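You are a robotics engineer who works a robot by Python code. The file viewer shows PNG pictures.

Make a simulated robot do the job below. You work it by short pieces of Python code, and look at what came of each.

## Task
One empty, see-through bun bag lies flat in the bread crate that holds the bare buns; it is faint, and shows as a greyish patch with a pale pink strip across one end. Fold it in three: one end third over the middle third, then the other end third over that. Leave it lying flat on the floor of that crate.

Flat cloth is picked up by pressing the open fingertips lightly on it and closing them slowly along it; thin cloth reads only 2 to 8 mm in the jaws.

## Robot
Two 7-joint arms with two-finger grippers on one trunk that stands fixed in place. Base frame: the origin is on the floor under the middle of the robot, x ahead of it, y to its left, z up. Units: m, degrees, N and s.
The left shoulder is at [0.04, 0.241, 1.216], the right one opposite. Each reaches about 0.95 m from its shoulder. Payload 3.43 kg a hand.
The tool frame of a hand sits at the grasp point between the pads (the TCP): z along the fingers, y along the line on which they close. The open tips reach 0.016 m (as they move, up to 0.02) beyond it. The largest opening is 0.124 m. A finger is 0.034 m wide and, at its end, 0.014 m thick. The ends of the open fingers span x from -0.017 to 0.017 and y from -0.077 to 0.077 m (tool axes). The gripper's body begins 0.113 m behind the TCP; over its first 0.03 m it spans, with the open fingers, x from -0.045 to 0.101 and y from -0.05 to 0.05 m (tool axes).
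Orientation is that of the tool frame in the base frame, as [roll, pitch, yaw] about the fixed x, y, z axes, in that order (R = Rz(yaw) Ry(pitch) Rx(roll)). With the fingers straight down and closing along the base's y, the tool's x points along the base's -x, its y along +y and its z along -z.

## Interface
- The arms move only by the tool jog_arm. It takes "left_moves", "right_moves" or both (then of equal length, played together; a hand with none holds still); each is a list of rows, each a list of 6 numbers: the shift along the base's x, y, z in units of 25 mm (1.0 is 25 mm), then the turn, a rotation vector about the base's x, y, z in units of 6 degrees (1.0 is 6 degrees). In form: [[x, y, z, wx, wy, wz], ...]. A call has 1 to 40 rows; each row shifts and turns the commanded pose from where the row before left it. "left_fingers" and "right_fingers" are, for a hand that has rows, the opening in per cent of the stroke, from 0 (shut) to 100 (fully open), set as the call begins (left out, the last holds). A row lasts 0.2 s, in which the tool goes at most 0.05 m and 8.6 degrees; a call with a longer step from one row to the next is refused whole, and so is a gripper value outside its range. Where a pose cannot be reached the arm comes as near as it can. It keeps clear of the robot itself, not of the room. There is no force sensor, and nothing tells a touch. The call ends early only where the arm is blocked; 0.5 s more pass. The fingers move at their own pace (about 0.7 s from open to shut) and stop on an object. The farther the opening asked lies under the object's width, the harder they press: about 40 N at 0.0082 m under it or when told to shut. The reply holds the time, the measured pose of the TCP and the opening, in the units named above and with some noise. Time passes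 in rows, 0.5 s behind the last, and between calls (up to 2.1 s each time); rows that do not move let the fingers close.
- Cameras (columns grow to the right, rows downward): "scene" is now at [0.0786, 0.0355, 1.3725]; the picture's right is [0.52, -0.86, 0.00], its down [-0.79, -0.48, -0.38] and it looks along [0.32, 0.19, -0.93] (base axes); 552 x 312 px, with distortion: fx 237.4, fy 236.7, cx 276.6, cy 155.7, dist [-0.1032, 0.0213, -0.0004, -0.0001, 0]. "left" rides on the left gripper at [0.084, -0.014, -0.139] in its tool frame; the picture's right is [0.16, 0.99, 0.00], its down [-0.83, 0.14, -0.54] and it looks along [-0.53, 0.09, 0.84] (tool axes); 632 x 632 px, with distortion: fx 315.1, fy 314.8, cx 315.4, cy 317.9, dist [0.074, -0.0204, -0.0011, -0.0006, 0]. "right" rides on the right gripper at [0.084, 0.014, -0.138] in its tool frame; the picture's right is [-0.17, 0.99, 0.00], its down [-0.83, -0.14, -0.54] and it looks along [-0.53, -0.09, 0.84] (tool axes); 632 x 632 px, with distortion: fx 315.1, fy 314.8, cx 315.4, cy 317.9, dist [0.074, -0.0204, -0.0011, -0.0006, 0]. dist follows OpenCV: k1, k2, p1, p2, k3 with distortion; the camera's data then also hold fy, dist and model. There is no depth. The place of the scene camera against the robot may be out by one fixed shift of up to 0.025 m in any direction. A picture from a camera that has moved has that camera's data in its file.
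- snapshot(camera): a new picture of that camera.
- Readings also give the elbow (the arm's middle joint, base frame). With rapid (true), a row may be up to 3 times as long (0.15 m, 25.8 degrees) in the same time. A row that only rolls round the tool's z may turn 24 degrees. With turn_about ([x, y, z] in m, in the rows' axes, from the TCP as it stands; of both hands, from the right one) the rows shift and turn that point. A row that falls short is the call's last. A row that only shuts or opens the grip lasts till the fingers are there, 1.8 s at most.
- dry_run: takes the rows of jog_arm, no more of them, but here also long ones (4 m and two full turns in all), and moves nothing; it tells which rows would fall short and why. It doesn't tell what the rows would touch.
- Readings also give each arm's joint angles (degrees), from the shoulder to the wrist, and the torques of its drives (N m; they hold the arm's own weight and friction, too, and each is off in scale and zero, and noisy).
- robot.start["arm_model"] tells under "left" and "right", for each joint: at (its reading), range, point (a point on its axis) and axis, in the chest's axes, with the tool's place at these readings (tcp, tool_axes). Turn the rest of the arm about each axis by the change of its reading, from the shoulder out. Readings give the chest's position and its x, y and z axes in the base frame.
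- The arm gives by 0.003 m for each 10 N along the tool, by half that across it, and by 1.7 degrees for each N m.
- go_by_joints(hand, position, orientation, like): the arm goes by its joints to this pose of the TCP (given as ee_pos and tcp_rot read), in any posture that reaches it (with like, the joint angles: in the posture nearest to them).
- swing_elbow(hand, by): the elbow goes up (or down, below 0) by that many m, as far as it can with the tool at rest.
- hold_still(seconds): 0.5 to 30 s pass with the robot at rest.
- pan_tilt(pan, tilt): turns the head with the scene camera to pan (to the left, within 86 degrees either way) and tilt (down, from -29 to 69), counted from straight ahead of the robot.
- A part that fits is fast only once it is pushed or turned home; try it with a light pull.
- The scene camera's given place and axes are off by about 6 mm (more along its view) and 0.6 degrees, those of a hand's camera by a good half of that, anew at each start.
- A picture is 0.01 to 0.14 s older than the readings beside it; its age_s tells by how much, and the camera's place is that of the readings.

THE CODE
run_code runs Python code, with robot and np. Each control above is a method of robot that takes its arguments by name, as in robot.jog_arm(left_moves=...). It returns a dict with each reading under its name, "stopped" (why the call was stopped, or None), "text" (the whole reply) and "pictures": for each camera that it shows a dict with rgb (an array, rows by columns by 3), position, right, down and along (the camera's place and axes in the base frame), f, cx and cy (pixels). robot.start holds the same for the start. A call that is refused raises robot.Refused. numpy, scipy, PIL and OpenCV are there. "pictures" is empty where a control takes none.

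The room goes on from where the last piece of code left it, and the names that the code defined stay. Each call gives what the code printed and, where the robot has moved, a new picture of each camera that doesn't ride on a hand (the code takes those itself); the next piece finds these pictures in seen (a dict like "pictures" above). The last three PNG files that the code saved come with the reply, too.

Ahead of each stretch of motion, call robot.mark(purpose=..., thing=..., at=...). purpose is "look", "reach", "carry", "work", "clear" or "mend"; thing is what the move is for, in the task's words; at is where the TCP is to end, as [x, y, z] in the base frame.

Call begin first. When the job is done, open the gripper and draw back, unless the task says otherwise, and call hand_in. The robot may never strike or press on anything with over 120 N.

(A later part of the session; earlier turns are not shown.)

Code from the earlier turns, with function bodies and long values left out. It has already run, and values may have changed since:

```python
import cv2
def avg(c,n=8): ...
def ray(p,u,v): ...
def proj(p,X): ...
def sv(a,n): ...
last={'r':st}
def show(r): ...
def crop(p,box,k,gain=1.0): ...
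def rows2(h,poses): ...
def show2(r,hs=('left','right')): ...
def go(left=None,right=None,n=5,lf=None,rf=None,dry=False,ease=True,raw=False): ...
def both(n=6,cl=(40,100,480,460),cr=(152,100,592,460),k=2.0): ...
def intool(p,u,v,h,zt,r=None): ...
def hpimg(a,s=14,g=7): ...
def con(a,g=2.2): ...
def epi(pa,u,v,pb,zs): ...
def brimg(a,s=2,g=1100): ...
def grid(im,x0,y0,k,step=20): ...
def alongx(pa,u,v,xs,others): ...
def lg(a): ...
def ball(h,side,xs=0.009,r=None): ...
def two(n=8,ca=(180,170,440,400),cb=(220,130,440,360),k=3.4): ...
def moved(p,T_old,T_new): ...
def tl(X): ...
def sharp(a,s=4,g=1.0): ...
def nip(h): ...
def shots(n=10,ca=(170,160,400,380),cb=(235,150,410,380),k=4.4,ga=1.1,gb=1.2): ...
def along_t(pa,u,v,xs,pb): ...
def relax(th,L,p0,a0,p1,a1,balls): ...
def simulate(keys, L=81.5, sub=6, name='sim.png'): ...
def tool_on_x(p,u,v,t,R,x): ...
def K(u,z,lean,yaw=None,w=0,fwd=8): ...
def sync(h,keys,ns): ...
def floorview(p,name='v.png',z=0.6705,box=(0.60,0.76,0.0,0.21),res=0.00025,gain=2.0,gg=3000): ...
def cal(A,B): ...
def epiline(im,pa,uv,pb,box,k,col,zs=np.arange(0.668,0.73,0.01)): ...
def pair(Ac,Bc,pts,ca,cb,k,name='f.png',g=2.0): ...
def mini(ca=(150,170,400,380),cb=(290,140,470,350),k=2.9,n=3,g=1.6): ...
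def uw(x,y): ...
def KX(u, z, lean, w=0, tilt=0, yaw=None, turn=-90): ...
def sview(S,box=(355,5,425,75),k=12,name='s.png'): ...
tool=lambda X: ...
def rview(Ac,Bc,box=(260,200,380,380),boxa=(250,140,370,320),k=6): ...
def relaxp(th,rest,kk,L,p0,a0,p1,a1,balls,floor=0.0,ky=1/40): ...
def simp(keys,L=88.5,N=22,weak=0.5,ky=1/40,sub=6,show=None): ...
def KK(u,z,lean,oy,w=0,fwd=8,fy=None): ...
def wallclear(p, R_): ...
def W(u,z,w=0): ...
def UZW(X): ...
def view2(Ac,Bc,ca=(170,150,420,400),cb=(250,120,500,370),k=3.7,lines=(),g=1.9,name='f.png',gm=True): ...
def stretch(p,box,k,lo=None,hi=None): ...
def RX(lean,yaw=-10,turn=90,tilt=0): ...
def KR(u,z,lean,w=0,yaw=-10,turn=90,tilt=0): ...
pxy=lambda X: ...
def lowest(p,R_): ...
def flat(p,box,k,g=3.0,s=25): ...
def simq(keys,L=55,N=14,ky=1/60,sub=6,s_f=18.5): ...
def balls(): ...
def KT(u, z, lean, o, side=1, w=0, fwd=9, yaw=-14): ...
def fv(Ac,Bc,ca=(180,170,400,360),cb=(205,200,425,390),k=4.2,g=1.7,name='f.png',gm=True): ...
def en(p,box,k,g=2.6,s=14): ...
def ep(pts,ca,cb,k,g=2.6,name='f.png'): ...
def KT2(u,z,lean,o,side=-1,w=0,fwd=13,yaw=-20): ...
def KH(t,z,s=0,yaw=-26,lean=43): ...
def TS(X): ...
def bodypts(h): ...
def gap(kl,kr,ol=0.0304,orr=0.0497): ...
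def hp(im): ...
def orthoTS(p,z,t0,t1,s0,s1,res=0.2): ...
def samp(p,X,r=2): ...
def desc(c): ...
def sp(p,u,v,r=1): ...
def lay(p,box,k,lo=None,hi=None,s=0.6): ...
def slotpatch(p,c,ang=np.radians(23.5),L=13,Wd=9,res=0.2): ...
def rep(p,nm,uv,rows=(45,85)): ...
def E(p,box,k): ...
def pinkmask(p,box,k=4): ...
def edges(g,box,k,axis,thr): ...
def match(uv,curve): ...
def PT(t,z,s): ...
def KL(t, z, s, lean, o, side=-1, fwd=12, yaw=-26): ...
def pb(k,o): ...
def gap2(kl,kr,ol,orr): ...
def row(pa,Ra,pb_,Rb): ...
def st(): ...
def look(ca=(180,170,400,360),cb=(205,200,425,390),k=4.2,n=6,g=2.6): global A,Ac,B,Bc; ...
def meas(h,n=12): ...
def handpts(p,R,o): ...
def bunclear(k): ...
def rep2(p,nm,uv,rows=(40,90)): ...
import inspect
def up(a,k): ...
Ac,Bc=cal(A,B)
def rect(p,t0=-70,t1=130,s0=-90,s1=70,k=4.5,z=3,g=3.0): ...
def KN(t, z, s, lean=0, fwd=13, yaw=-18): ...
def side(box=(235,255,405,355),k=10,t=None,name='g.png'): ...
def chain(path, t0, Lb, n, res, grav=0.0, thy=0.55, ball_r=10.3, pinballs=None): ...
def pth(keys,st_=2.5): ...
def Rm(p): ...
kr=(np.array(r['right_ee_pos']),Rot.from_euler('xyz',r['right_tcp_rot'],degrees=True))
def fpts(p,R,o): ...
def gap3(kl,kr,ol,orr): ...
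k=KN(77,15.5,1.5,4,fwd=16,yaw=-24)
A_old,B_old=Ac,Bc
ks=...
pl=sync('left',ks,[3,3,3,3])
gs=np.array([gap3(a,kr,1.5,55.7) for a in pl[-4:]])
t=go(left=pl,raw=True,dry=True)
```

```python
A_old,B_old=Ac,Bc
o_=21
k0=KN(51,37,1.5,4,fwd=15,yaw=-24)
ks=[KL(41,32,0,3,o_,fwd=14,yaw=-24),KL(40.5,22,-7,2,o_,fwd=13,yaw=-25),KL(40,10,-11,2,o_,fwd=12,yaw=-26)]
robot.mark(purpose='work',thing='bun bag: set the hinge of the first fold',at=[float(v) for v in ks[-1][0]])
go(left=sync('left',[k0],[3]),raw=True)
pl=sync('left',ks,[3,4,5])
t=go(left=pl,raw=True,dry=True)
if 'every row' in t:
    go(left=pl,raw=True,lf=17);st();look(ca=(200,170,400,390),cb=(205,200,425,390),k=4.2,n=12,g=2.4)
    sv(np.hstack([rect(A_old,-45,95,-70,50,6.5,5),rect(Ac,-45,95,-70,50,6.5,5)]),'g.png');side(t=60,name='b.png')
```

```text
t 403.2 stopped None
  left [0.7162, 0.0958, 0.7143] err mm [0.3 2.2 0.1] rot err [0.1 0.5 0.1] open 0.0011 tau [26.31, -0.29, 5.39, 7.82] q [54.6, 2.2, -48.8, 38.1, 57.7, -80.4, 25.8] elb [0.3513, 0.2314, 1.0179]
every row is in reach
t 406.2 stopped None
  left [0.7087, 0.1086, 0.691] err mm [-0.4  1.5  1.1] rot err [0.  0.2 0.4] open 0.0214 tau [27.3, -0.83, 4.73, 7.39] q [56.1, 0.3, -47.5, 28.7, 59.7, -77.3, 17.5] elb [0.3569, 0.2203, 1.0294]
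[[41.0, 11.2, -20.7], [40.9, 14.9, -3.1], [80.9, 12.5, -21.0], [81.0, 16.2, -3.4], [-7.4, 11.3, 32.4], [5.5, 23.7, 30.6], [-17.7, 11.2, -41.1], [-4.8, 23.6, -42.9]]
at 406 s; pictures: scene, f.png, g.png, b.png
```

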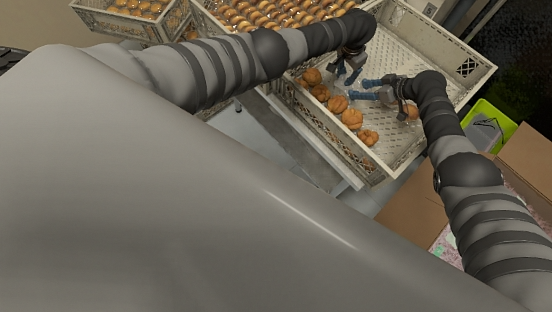

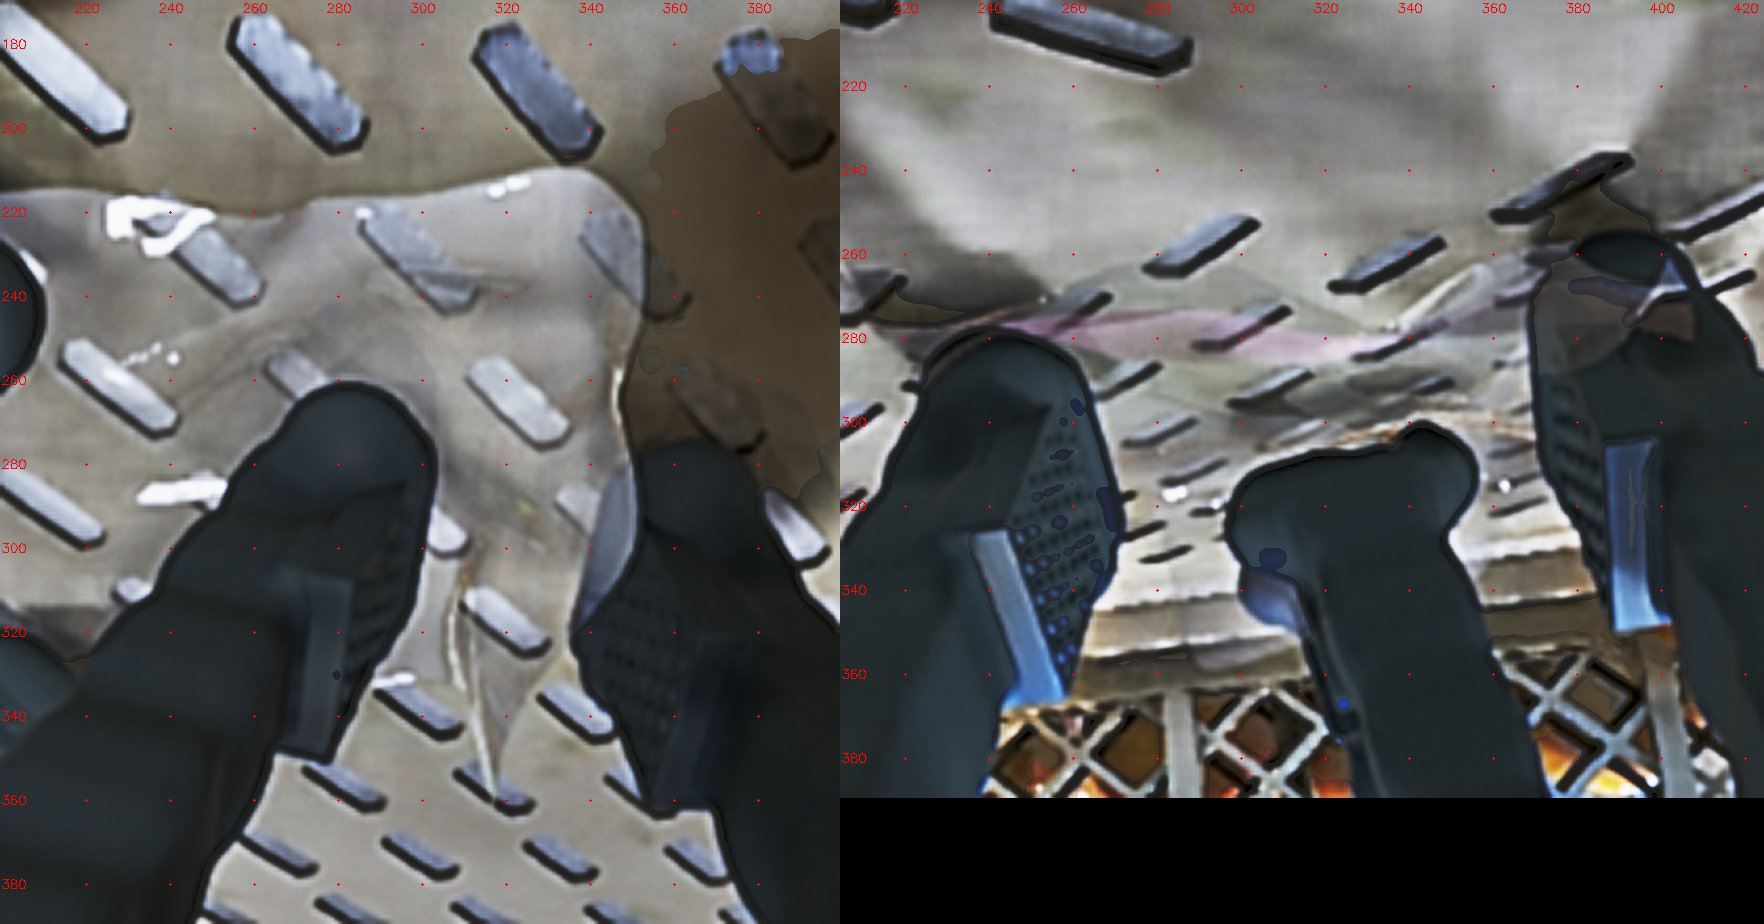

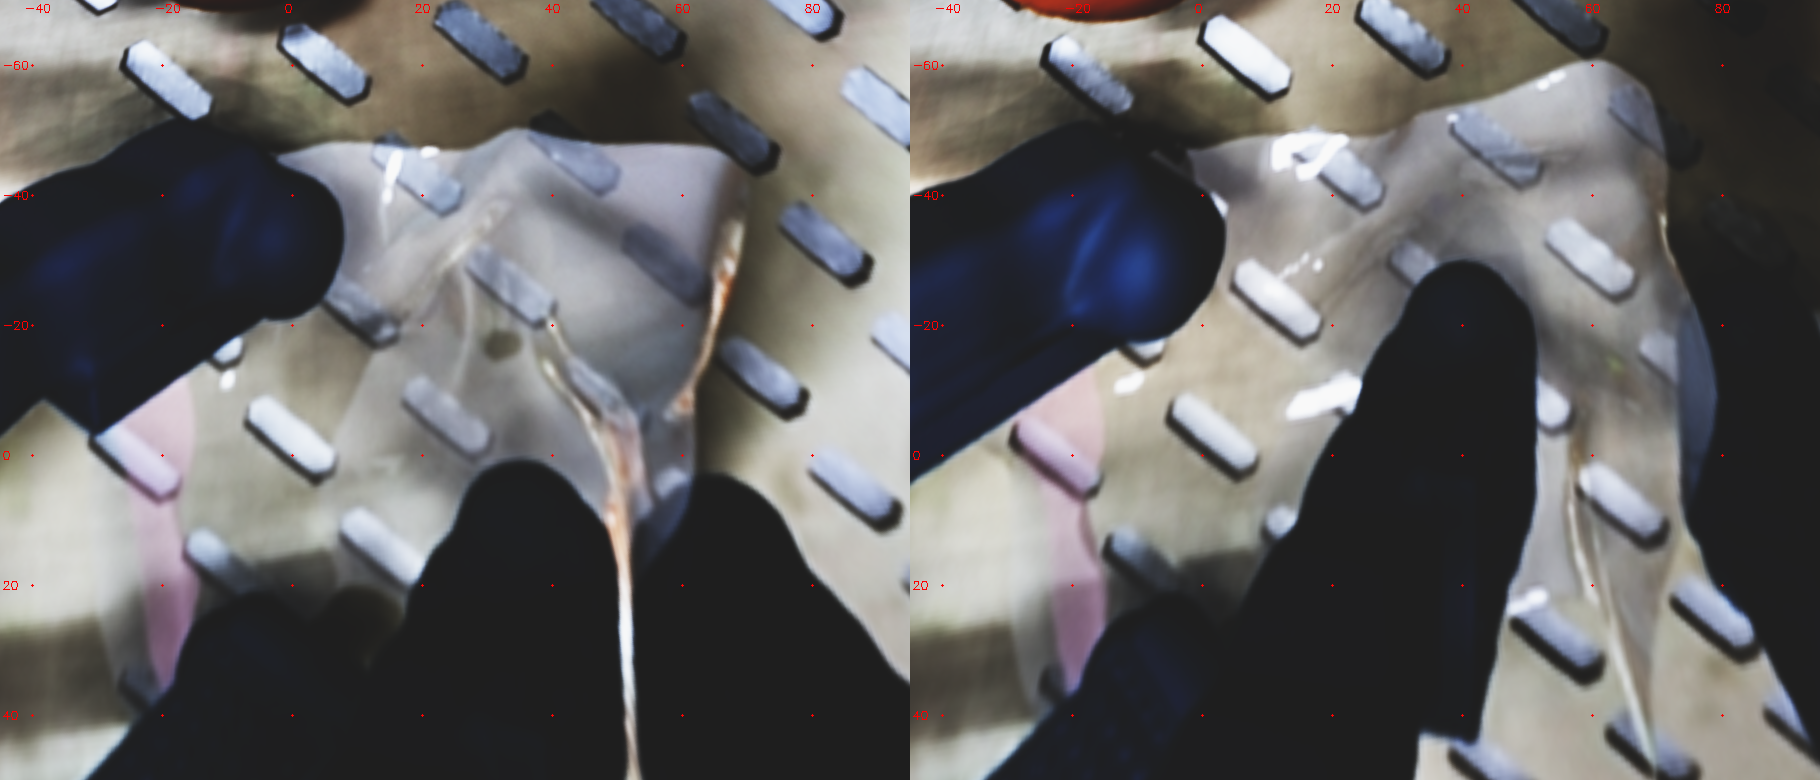

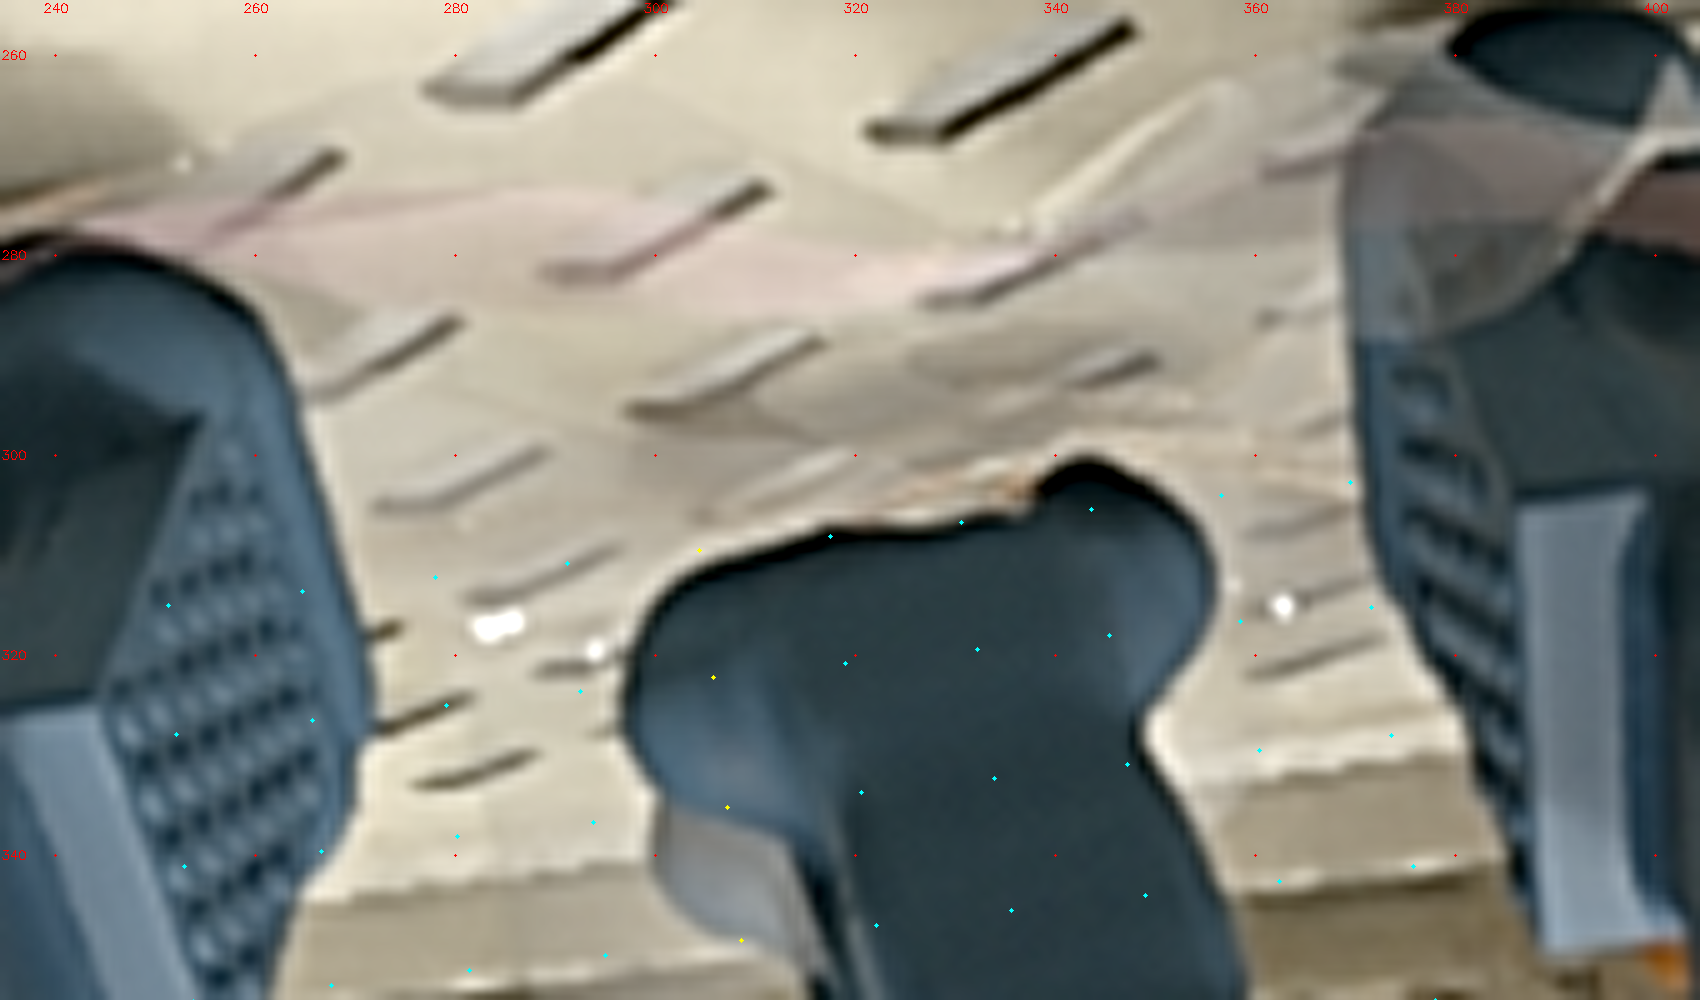

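```python
A_old,B_old=Ac,Bc
steps=[(14,6,10),(7,10,11),(1.5,11,12)]
print(gap3(KL(41,12,-11,11,1.5,fwd=12,yaw=-26),kr,1.5,55.7))
robot.mark(purpose='work',thing='bun bag: set the hinge of the first fold',at=[float(v) for v in KL(41,12,-11,11,1.5,fwd=12,yaw=-26)[0]])
for o,le,z in steps[:2]:
    go(left=sync('left',[KL(40.5,z,-11,le,o,fwd=12,yaw=-26)],[2]),raw=True,lf=o/1.24)
st();look(ca=(220,170,420,390),cb=(205,200,425,390),k=4.2,n=12,g=2.4)
sv(np.hstack([rect(A_old,-45,95,-70,50,6.5,5),rect(Ac,-45,95,-70,50,6.5,5)]),'g.png');side(t=55,name='b.png')
```

```text
(25.7, 25.1)
t 407.4 stopped None
  left [0.7083, 0.1043, 0.6931] err mm [0.8 0.5 2.3] rot err [0.3 0.4 0.5] open 0.0118 tau [26.51, -0.35, 4.95, 7.62] q [55.1, 0.1, -49.9, 32.1, 56.0, -78.8, 22.6] elb [0.3536, 0.2174, 1.0223]
t 408.5 stopped None
  left [0.7051, 0.1009, 0.6936] err mm [-0.5  0.9  1.4] rot err [0.2 0.2 0.6] open 0.0063 tau [27.22, -0.75, 5.53, 6.83] q [54.8, 0.7, -55.3, 35.7, 55.0, -79.9, 28.3] elb [0.3514, 0.2198, 1.0222]
[[41.7, 12.4, -20.6], [41.2, 16.0, -3.0], [66.2, 16.8, -20.9], [65.8, 20.4, -3.3], [-7.4, 11.3, 32.4], [5.5, 23.7, 30.6], [-17.7, 11.2, -41.1], [-4.8, 23.6, -42.9]]
at 409 s; pictures: scene, f.png, g.png, b.png
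```

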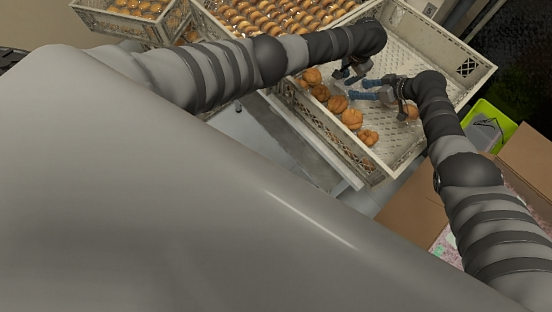

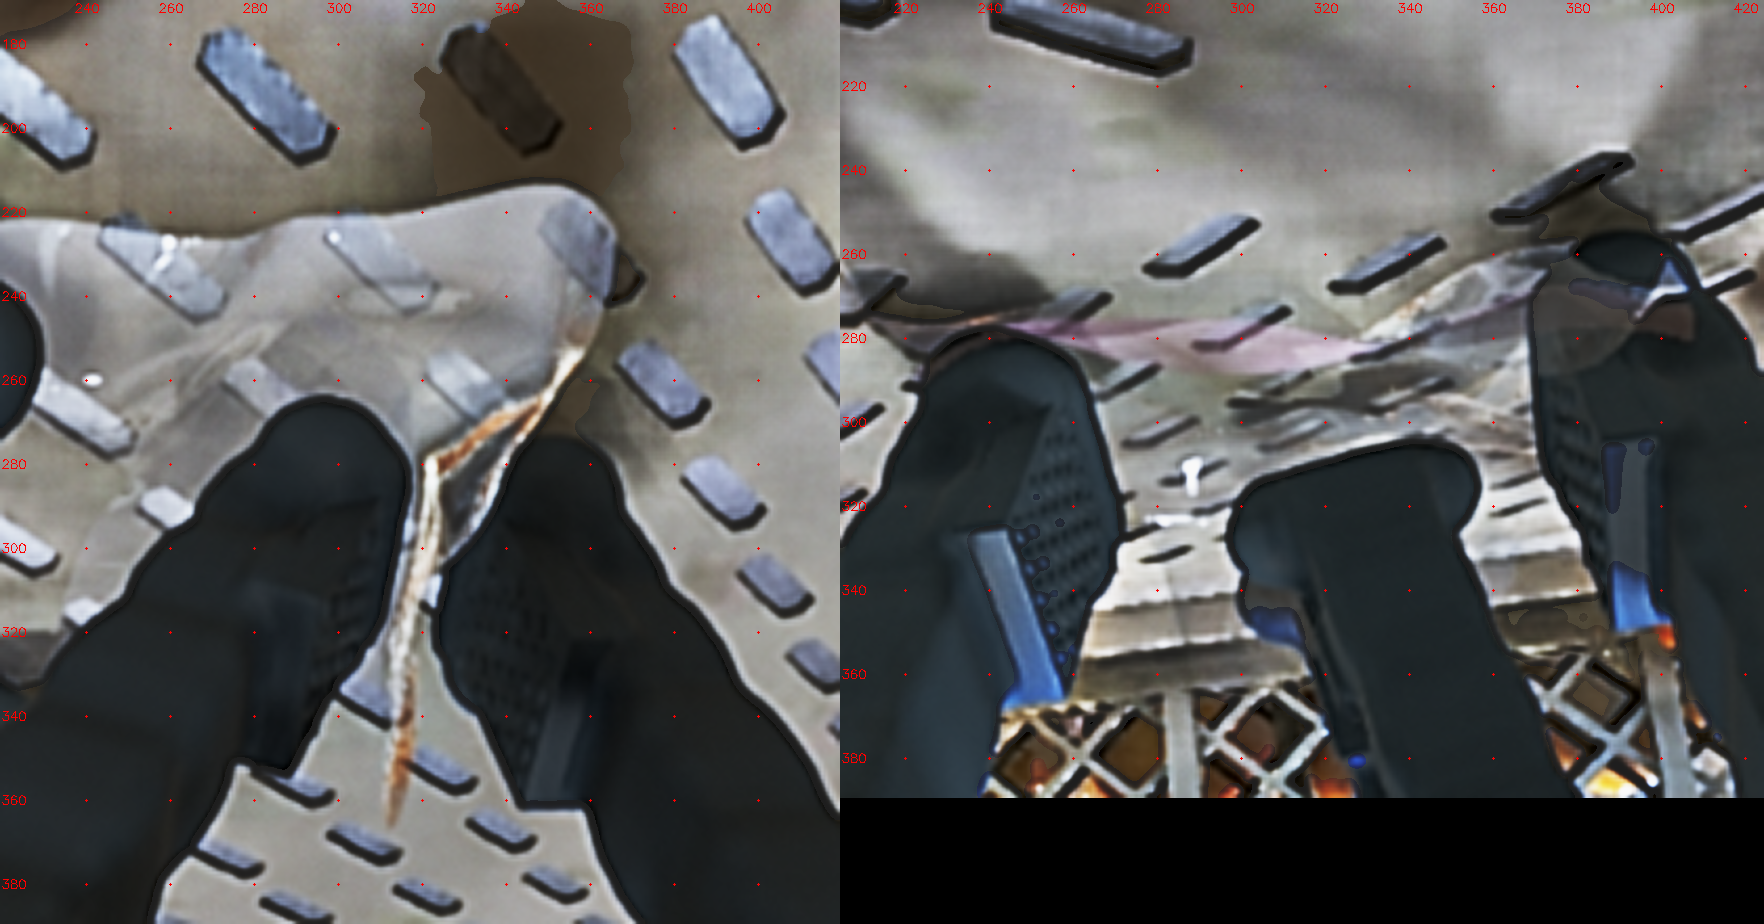

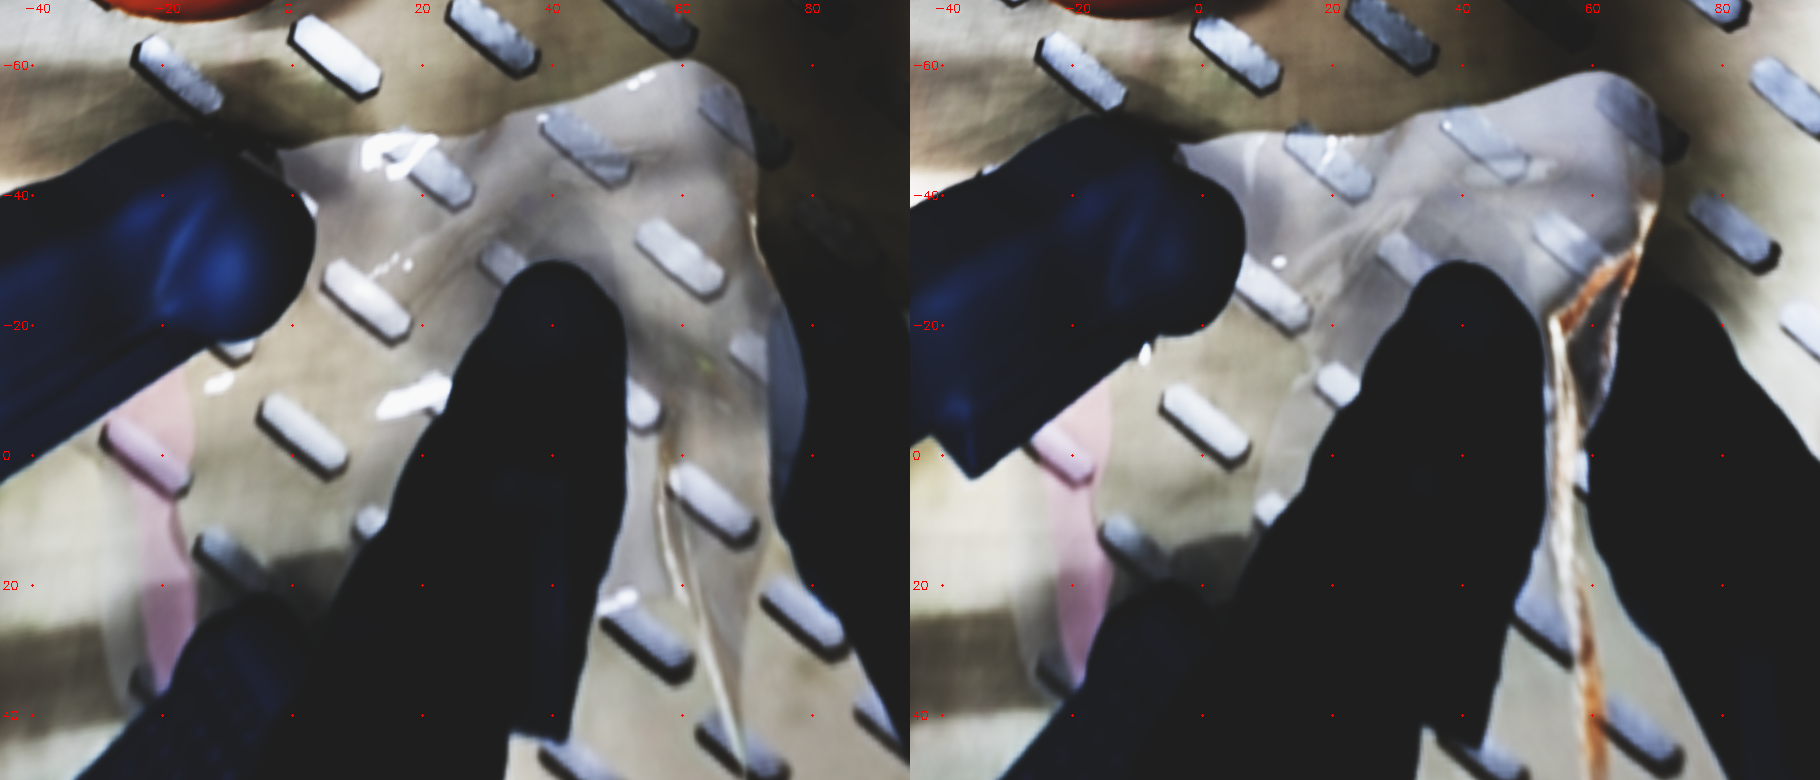

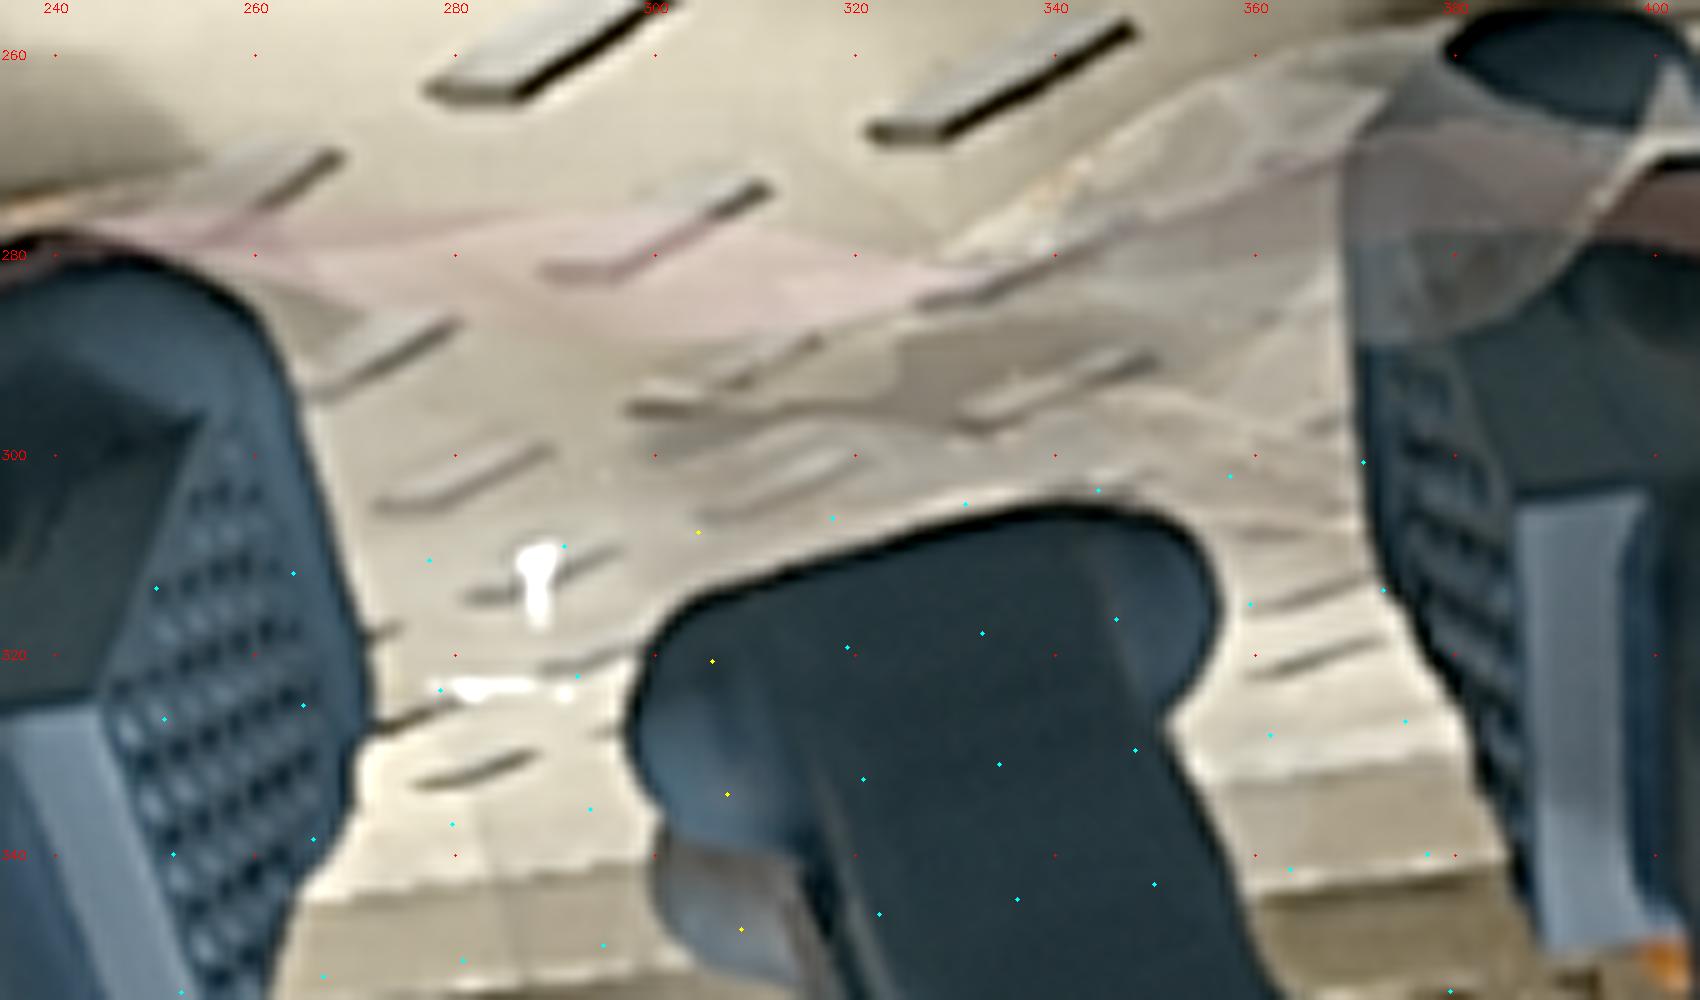

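```python
S=avg('scene',4)
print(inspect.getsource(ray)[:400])
c=crop(S,(260,50,420,200),8);im=grid(c.astype(np.float32),260,50,8)
for s in (-150,-170,-190):
    for t in range(-150,101,25):
        u,v=proj(S,PT(t,156,s));cv2.circle(im,(int((u-260+.5)*8),int((v-50+.5)*8)),3,{-150:(255,0,0),-170:(0,255,0),-190:(0,120,255)}[s],-1)
sv(im,'f.png')
```

```text
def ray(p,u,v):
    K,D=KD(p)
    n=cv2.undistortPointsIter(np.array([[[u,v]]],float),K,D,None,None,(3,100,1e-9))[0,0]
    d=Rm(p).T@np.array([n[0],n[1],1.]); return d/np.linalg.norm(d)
at 409 s; pictures: f.png
```

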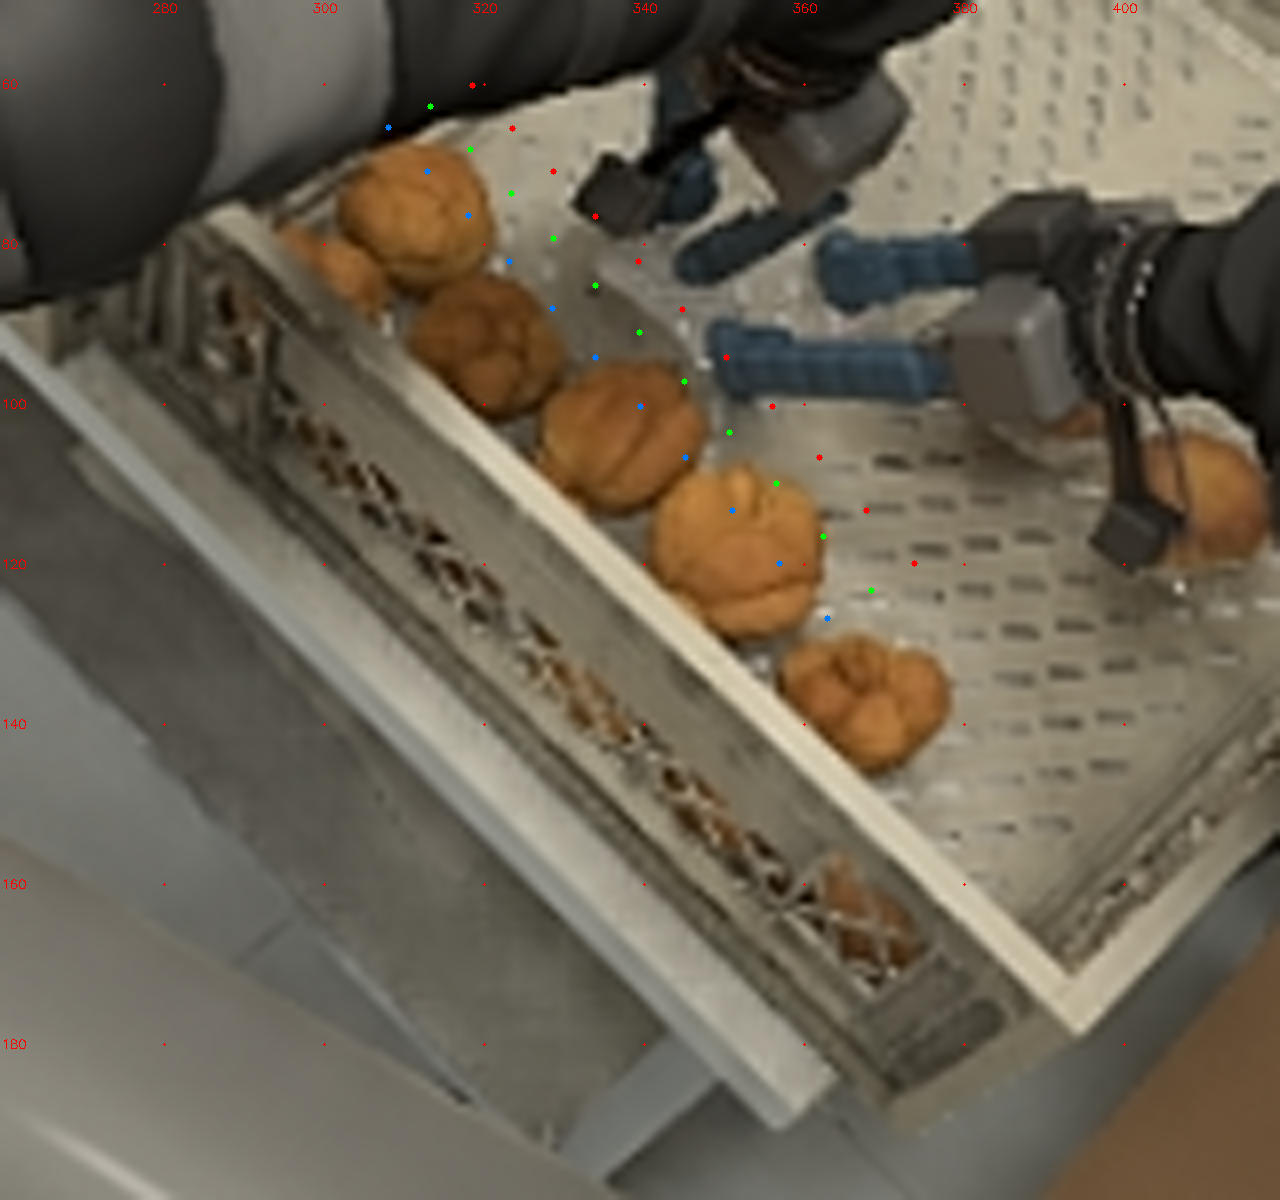

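```python
A_old,B_old=Ac,Bc
o_=24
ks=[KL(41,15,-13,4,o_,fwd=11,yaw=-26),KL(40,15,-32,-1,o_,fwd=7,yaw=-26),KL(40,10.5,-37,-1,o_,fwd=6,yaw=-26)]
pl=sync('left',ks,[3,5,3]);print([wallclear(*k) for k in ks],pb(ks[-1],o_),gap3(ks[-1],kr,o_,55.7))
t=go(left=pl,raw=True,dry=True)
if 'every row' in t:
    robot.mark(purpose='work',thing='bun bag: raise the near corner of the plain third',at=[float(v) for v in ks[-1][0]])
    go(left=pl,raw=True,lf=o_/1.24);st();look(ca=(200,200,400,410),cb=(205,200,425,390),k=4.2,n=12,g=2.4)
    sv(np.hstack([rect(A_old,-45,95,-70,50,6.5,5),rect(Ac,-45,95,-70,50,6.5,5)]),'g.png');side(t=62,name='b.png')
```

```text
[(31, 254), (22, 266), (21, 267)] [[40.0, 10.5, -45.9], [40.0, 12.4, -28.0], [82.5, 9.8, -46.0], [82.6, 11.6, -28.1]] (26.7, 64.0)
every row is in reach
t 411.1 stopped None
  left [0.687, 0.1215, 0.6905] err mm [-0.4  1.6  2. ] rot err [0.2 0.  0.3] open 0.0239 tau [26.71, 0.13, 4.34, 7.4] q [57.2, 0.6, -47.8, 26.6, 65.8, -83.9, 17.5] elb [0.3608, 0.2227, 1.0351]
[[41.3, 12.4, -46.9], [41.5, 14.3, -29.1], [83.8, 11.8, -47.2], [83.9, 13.7, -29.3], [-7.4, 11.3, 32.3], [5.5, 23.7, 30.5], [-17.9, 11.2, -41.2], [-4.9, 23.6, -43.0]]
at 411 s; pictures: scene, f.png, g.png, b.png
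```

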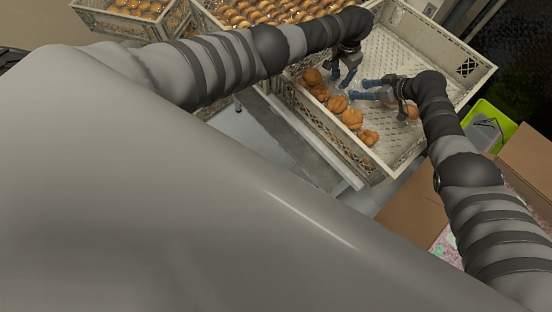

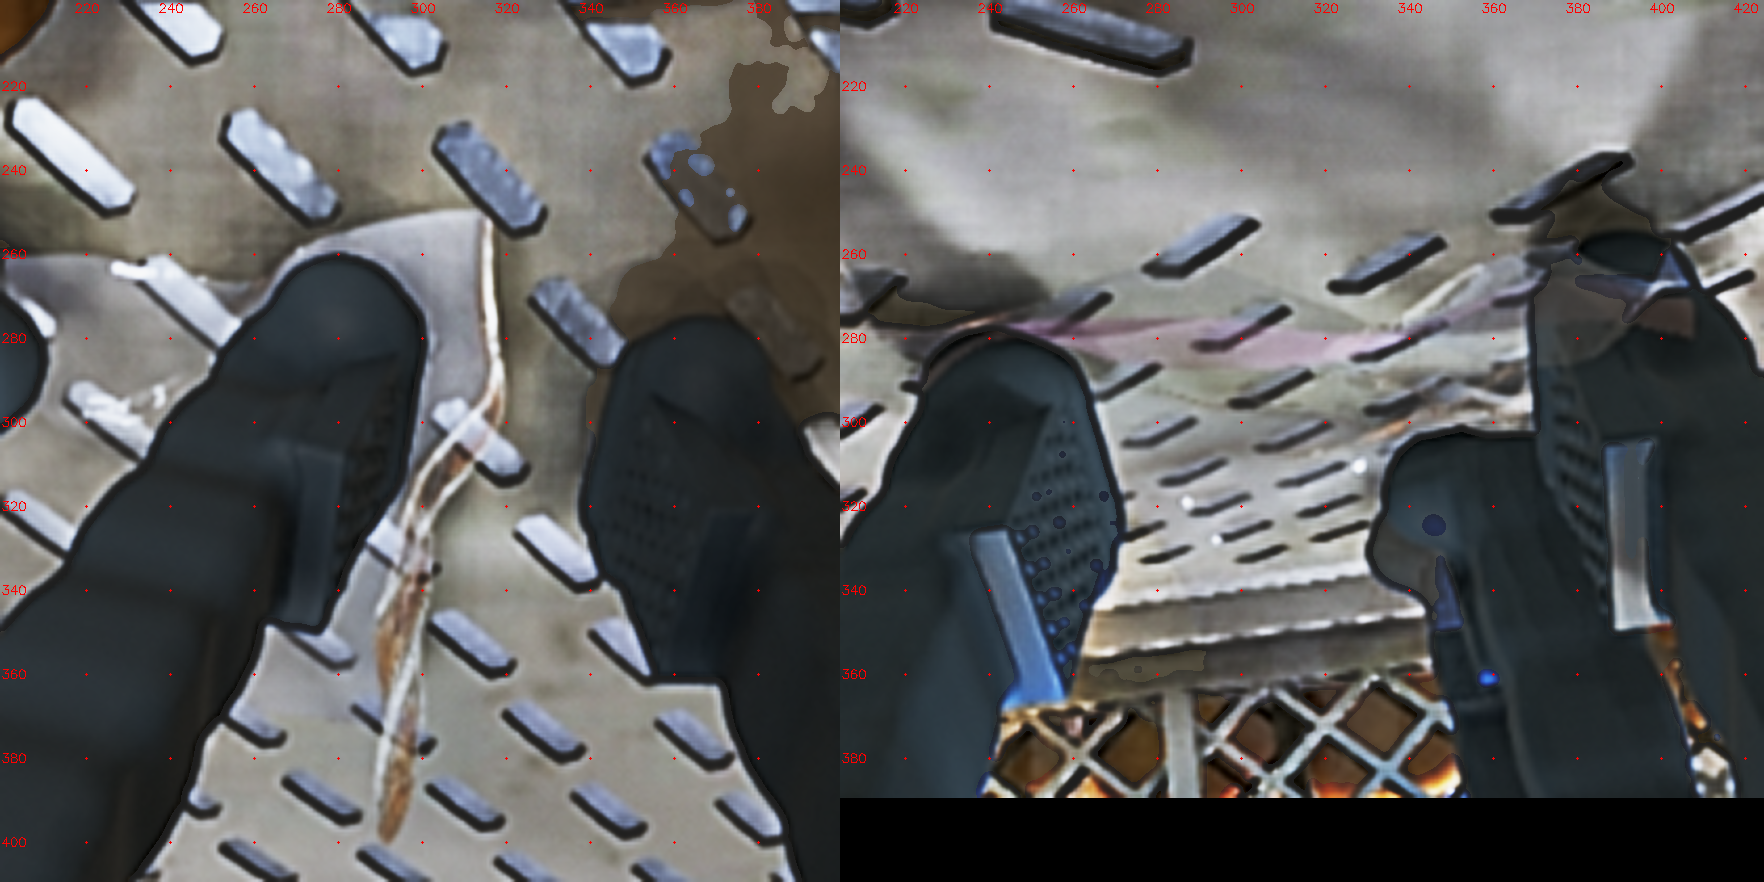

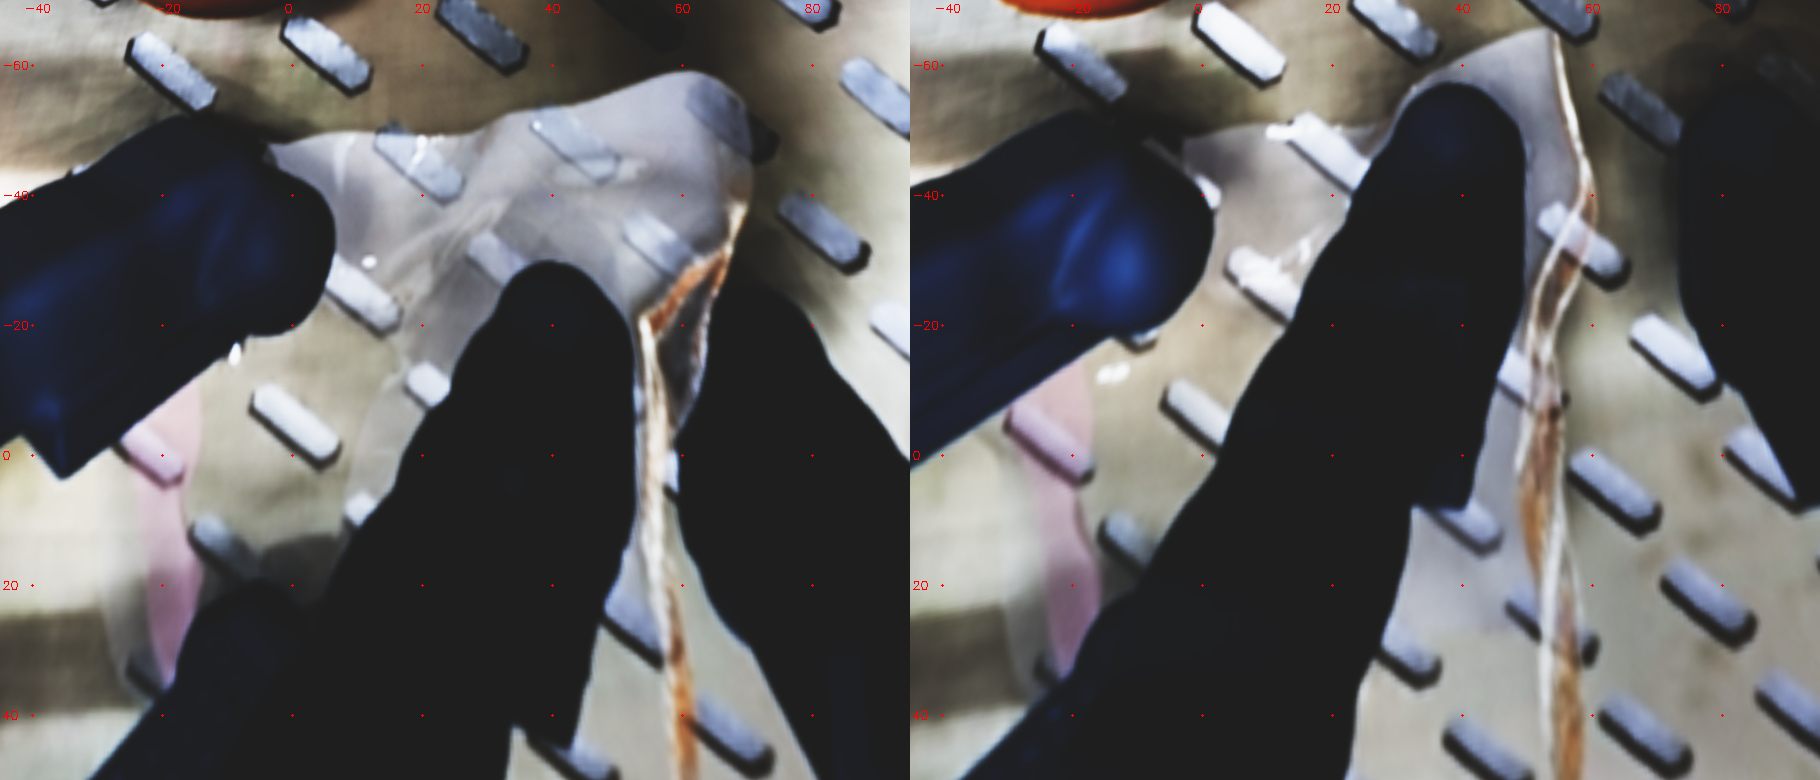

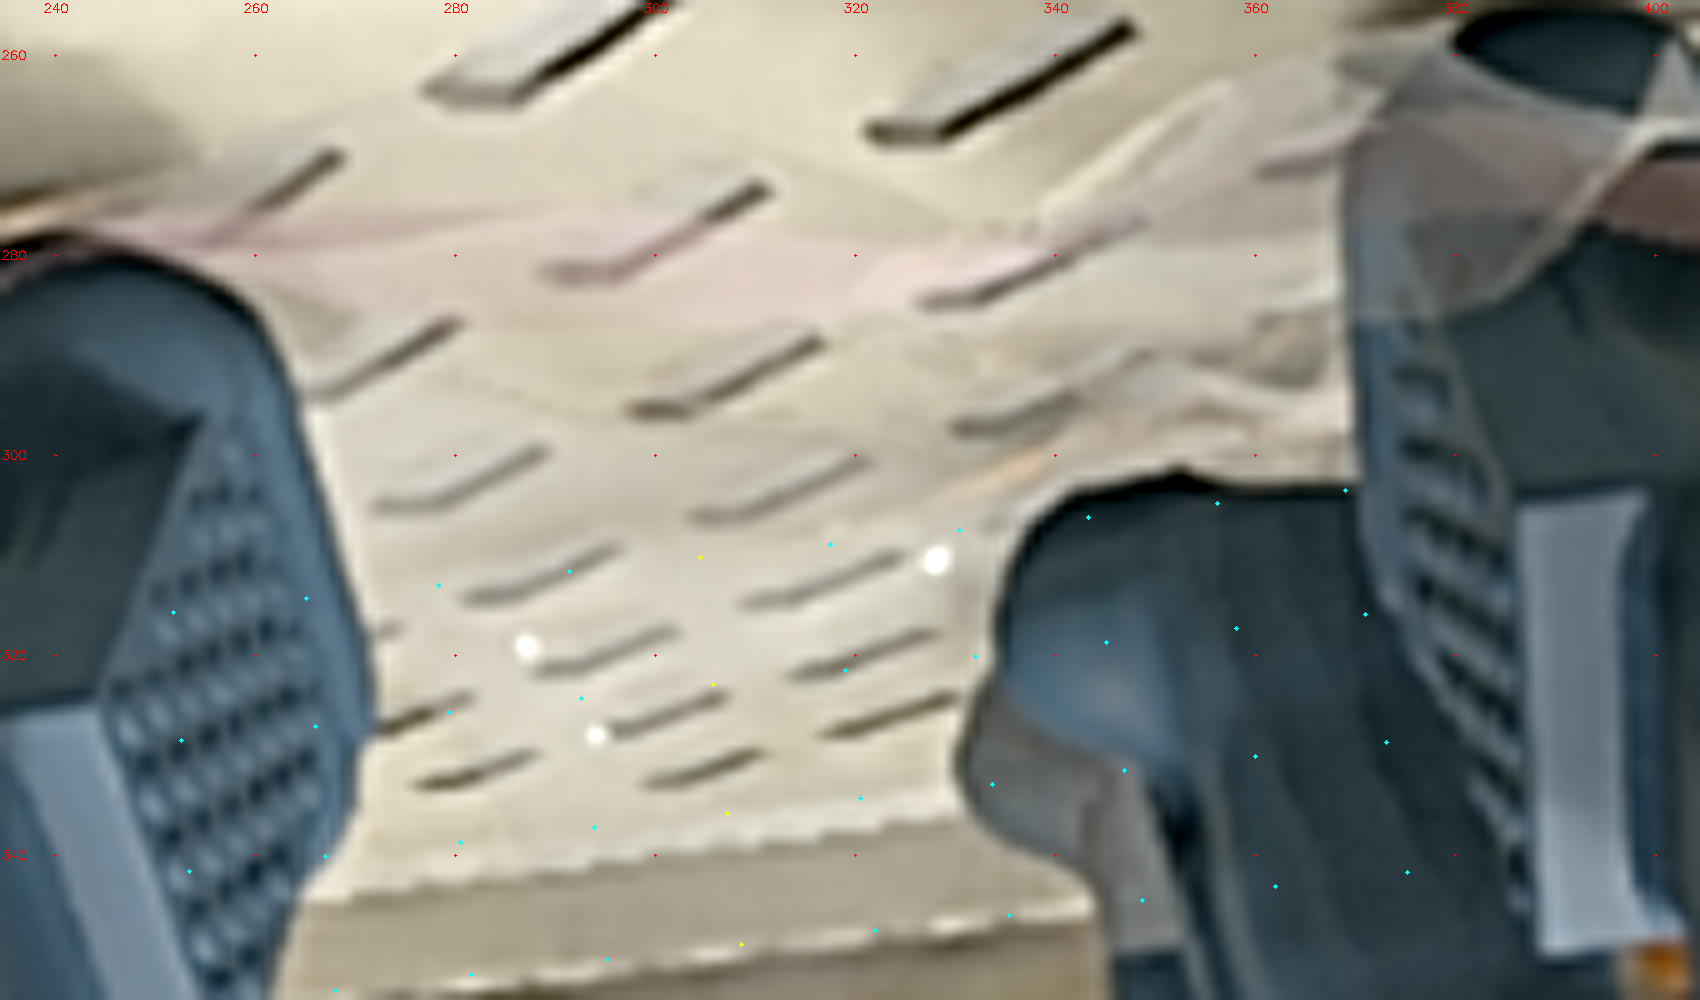

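```python
A_old,B_old=Ac,Bc
ks=[KL(40,34,-36,1,o_,fwd=7,yaw=-26),KL(48,52,-28,5,o_,fwd=8,yaw=-26),KL(66,50,-19,8,o_,fwd=9,yaw=-26),KL(69,32,-16,8,o_,fwd=9,yaw=-26),
    KL(55,30.5,-16,8,o_,fwd=9,yaw=-26),KL(44.5,29,-16,8,o_,fwd=9,yaw=-26),KL(35.5,24,-16,8,o_,fwd=9,yaw=-26)]
pl=sync('left',ks,[3,3,3,3,3,3,3]);print([wallclear(*k) for k in ks],gap3(ks[-1],kr,o_,55.7))
t=go(left=pl,raw=True,dry=True)
if 'every row' in t:
    robot.mark(purpose='work',thing='bun bag: fold the plain end third over the middle',at=[float(v) for v in ks[-1][0]])
    go(left=pl,raw=True);st();look(ca=(200,170,400,380),cb=(205,200,425,390),k=4.2,n=12,g=2.4)
    sv(np.hstack([rect(A_old,-45,95,-70,50,6.5,5),rect(Ac,-45,95,-70,50,6.5,5)]),'g.png');side(t=28,name='b.png')
```

```text
[(26, 262), (28, 262), (17, 272), (12, 272), (25, 258), (36, 248), (45, 238)] (22.8, 39.2)
every row is in reach
t 415.7 stopped None
  left [0.7039, 0.1074, 0.7065] err mm [0.7 2.  0.8] rot err [0.3 0.4 0.5] open 0.0239 tau [26.64, -1.39, 4.7, 6.82] q [56.6, -0.4, -51.5, 32.5, 57.3, -84.3, 26.1] elb [0.3579, 0.2133, 1.0322]
[[37.8, 24.9, -25.1], [37.6, 27.5, -7.3], [79.9, 30.9, -25.4], [79.6, 33.5, -7.6], [-7.5, 11.3, 32.6], [5.4, 23.7, 30.7], [-17.8, 11.2, -41.1], [-4.9, 23.6, -42.9]]
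at 416 s; pictures: scene, f.png, g.png, b.png
```

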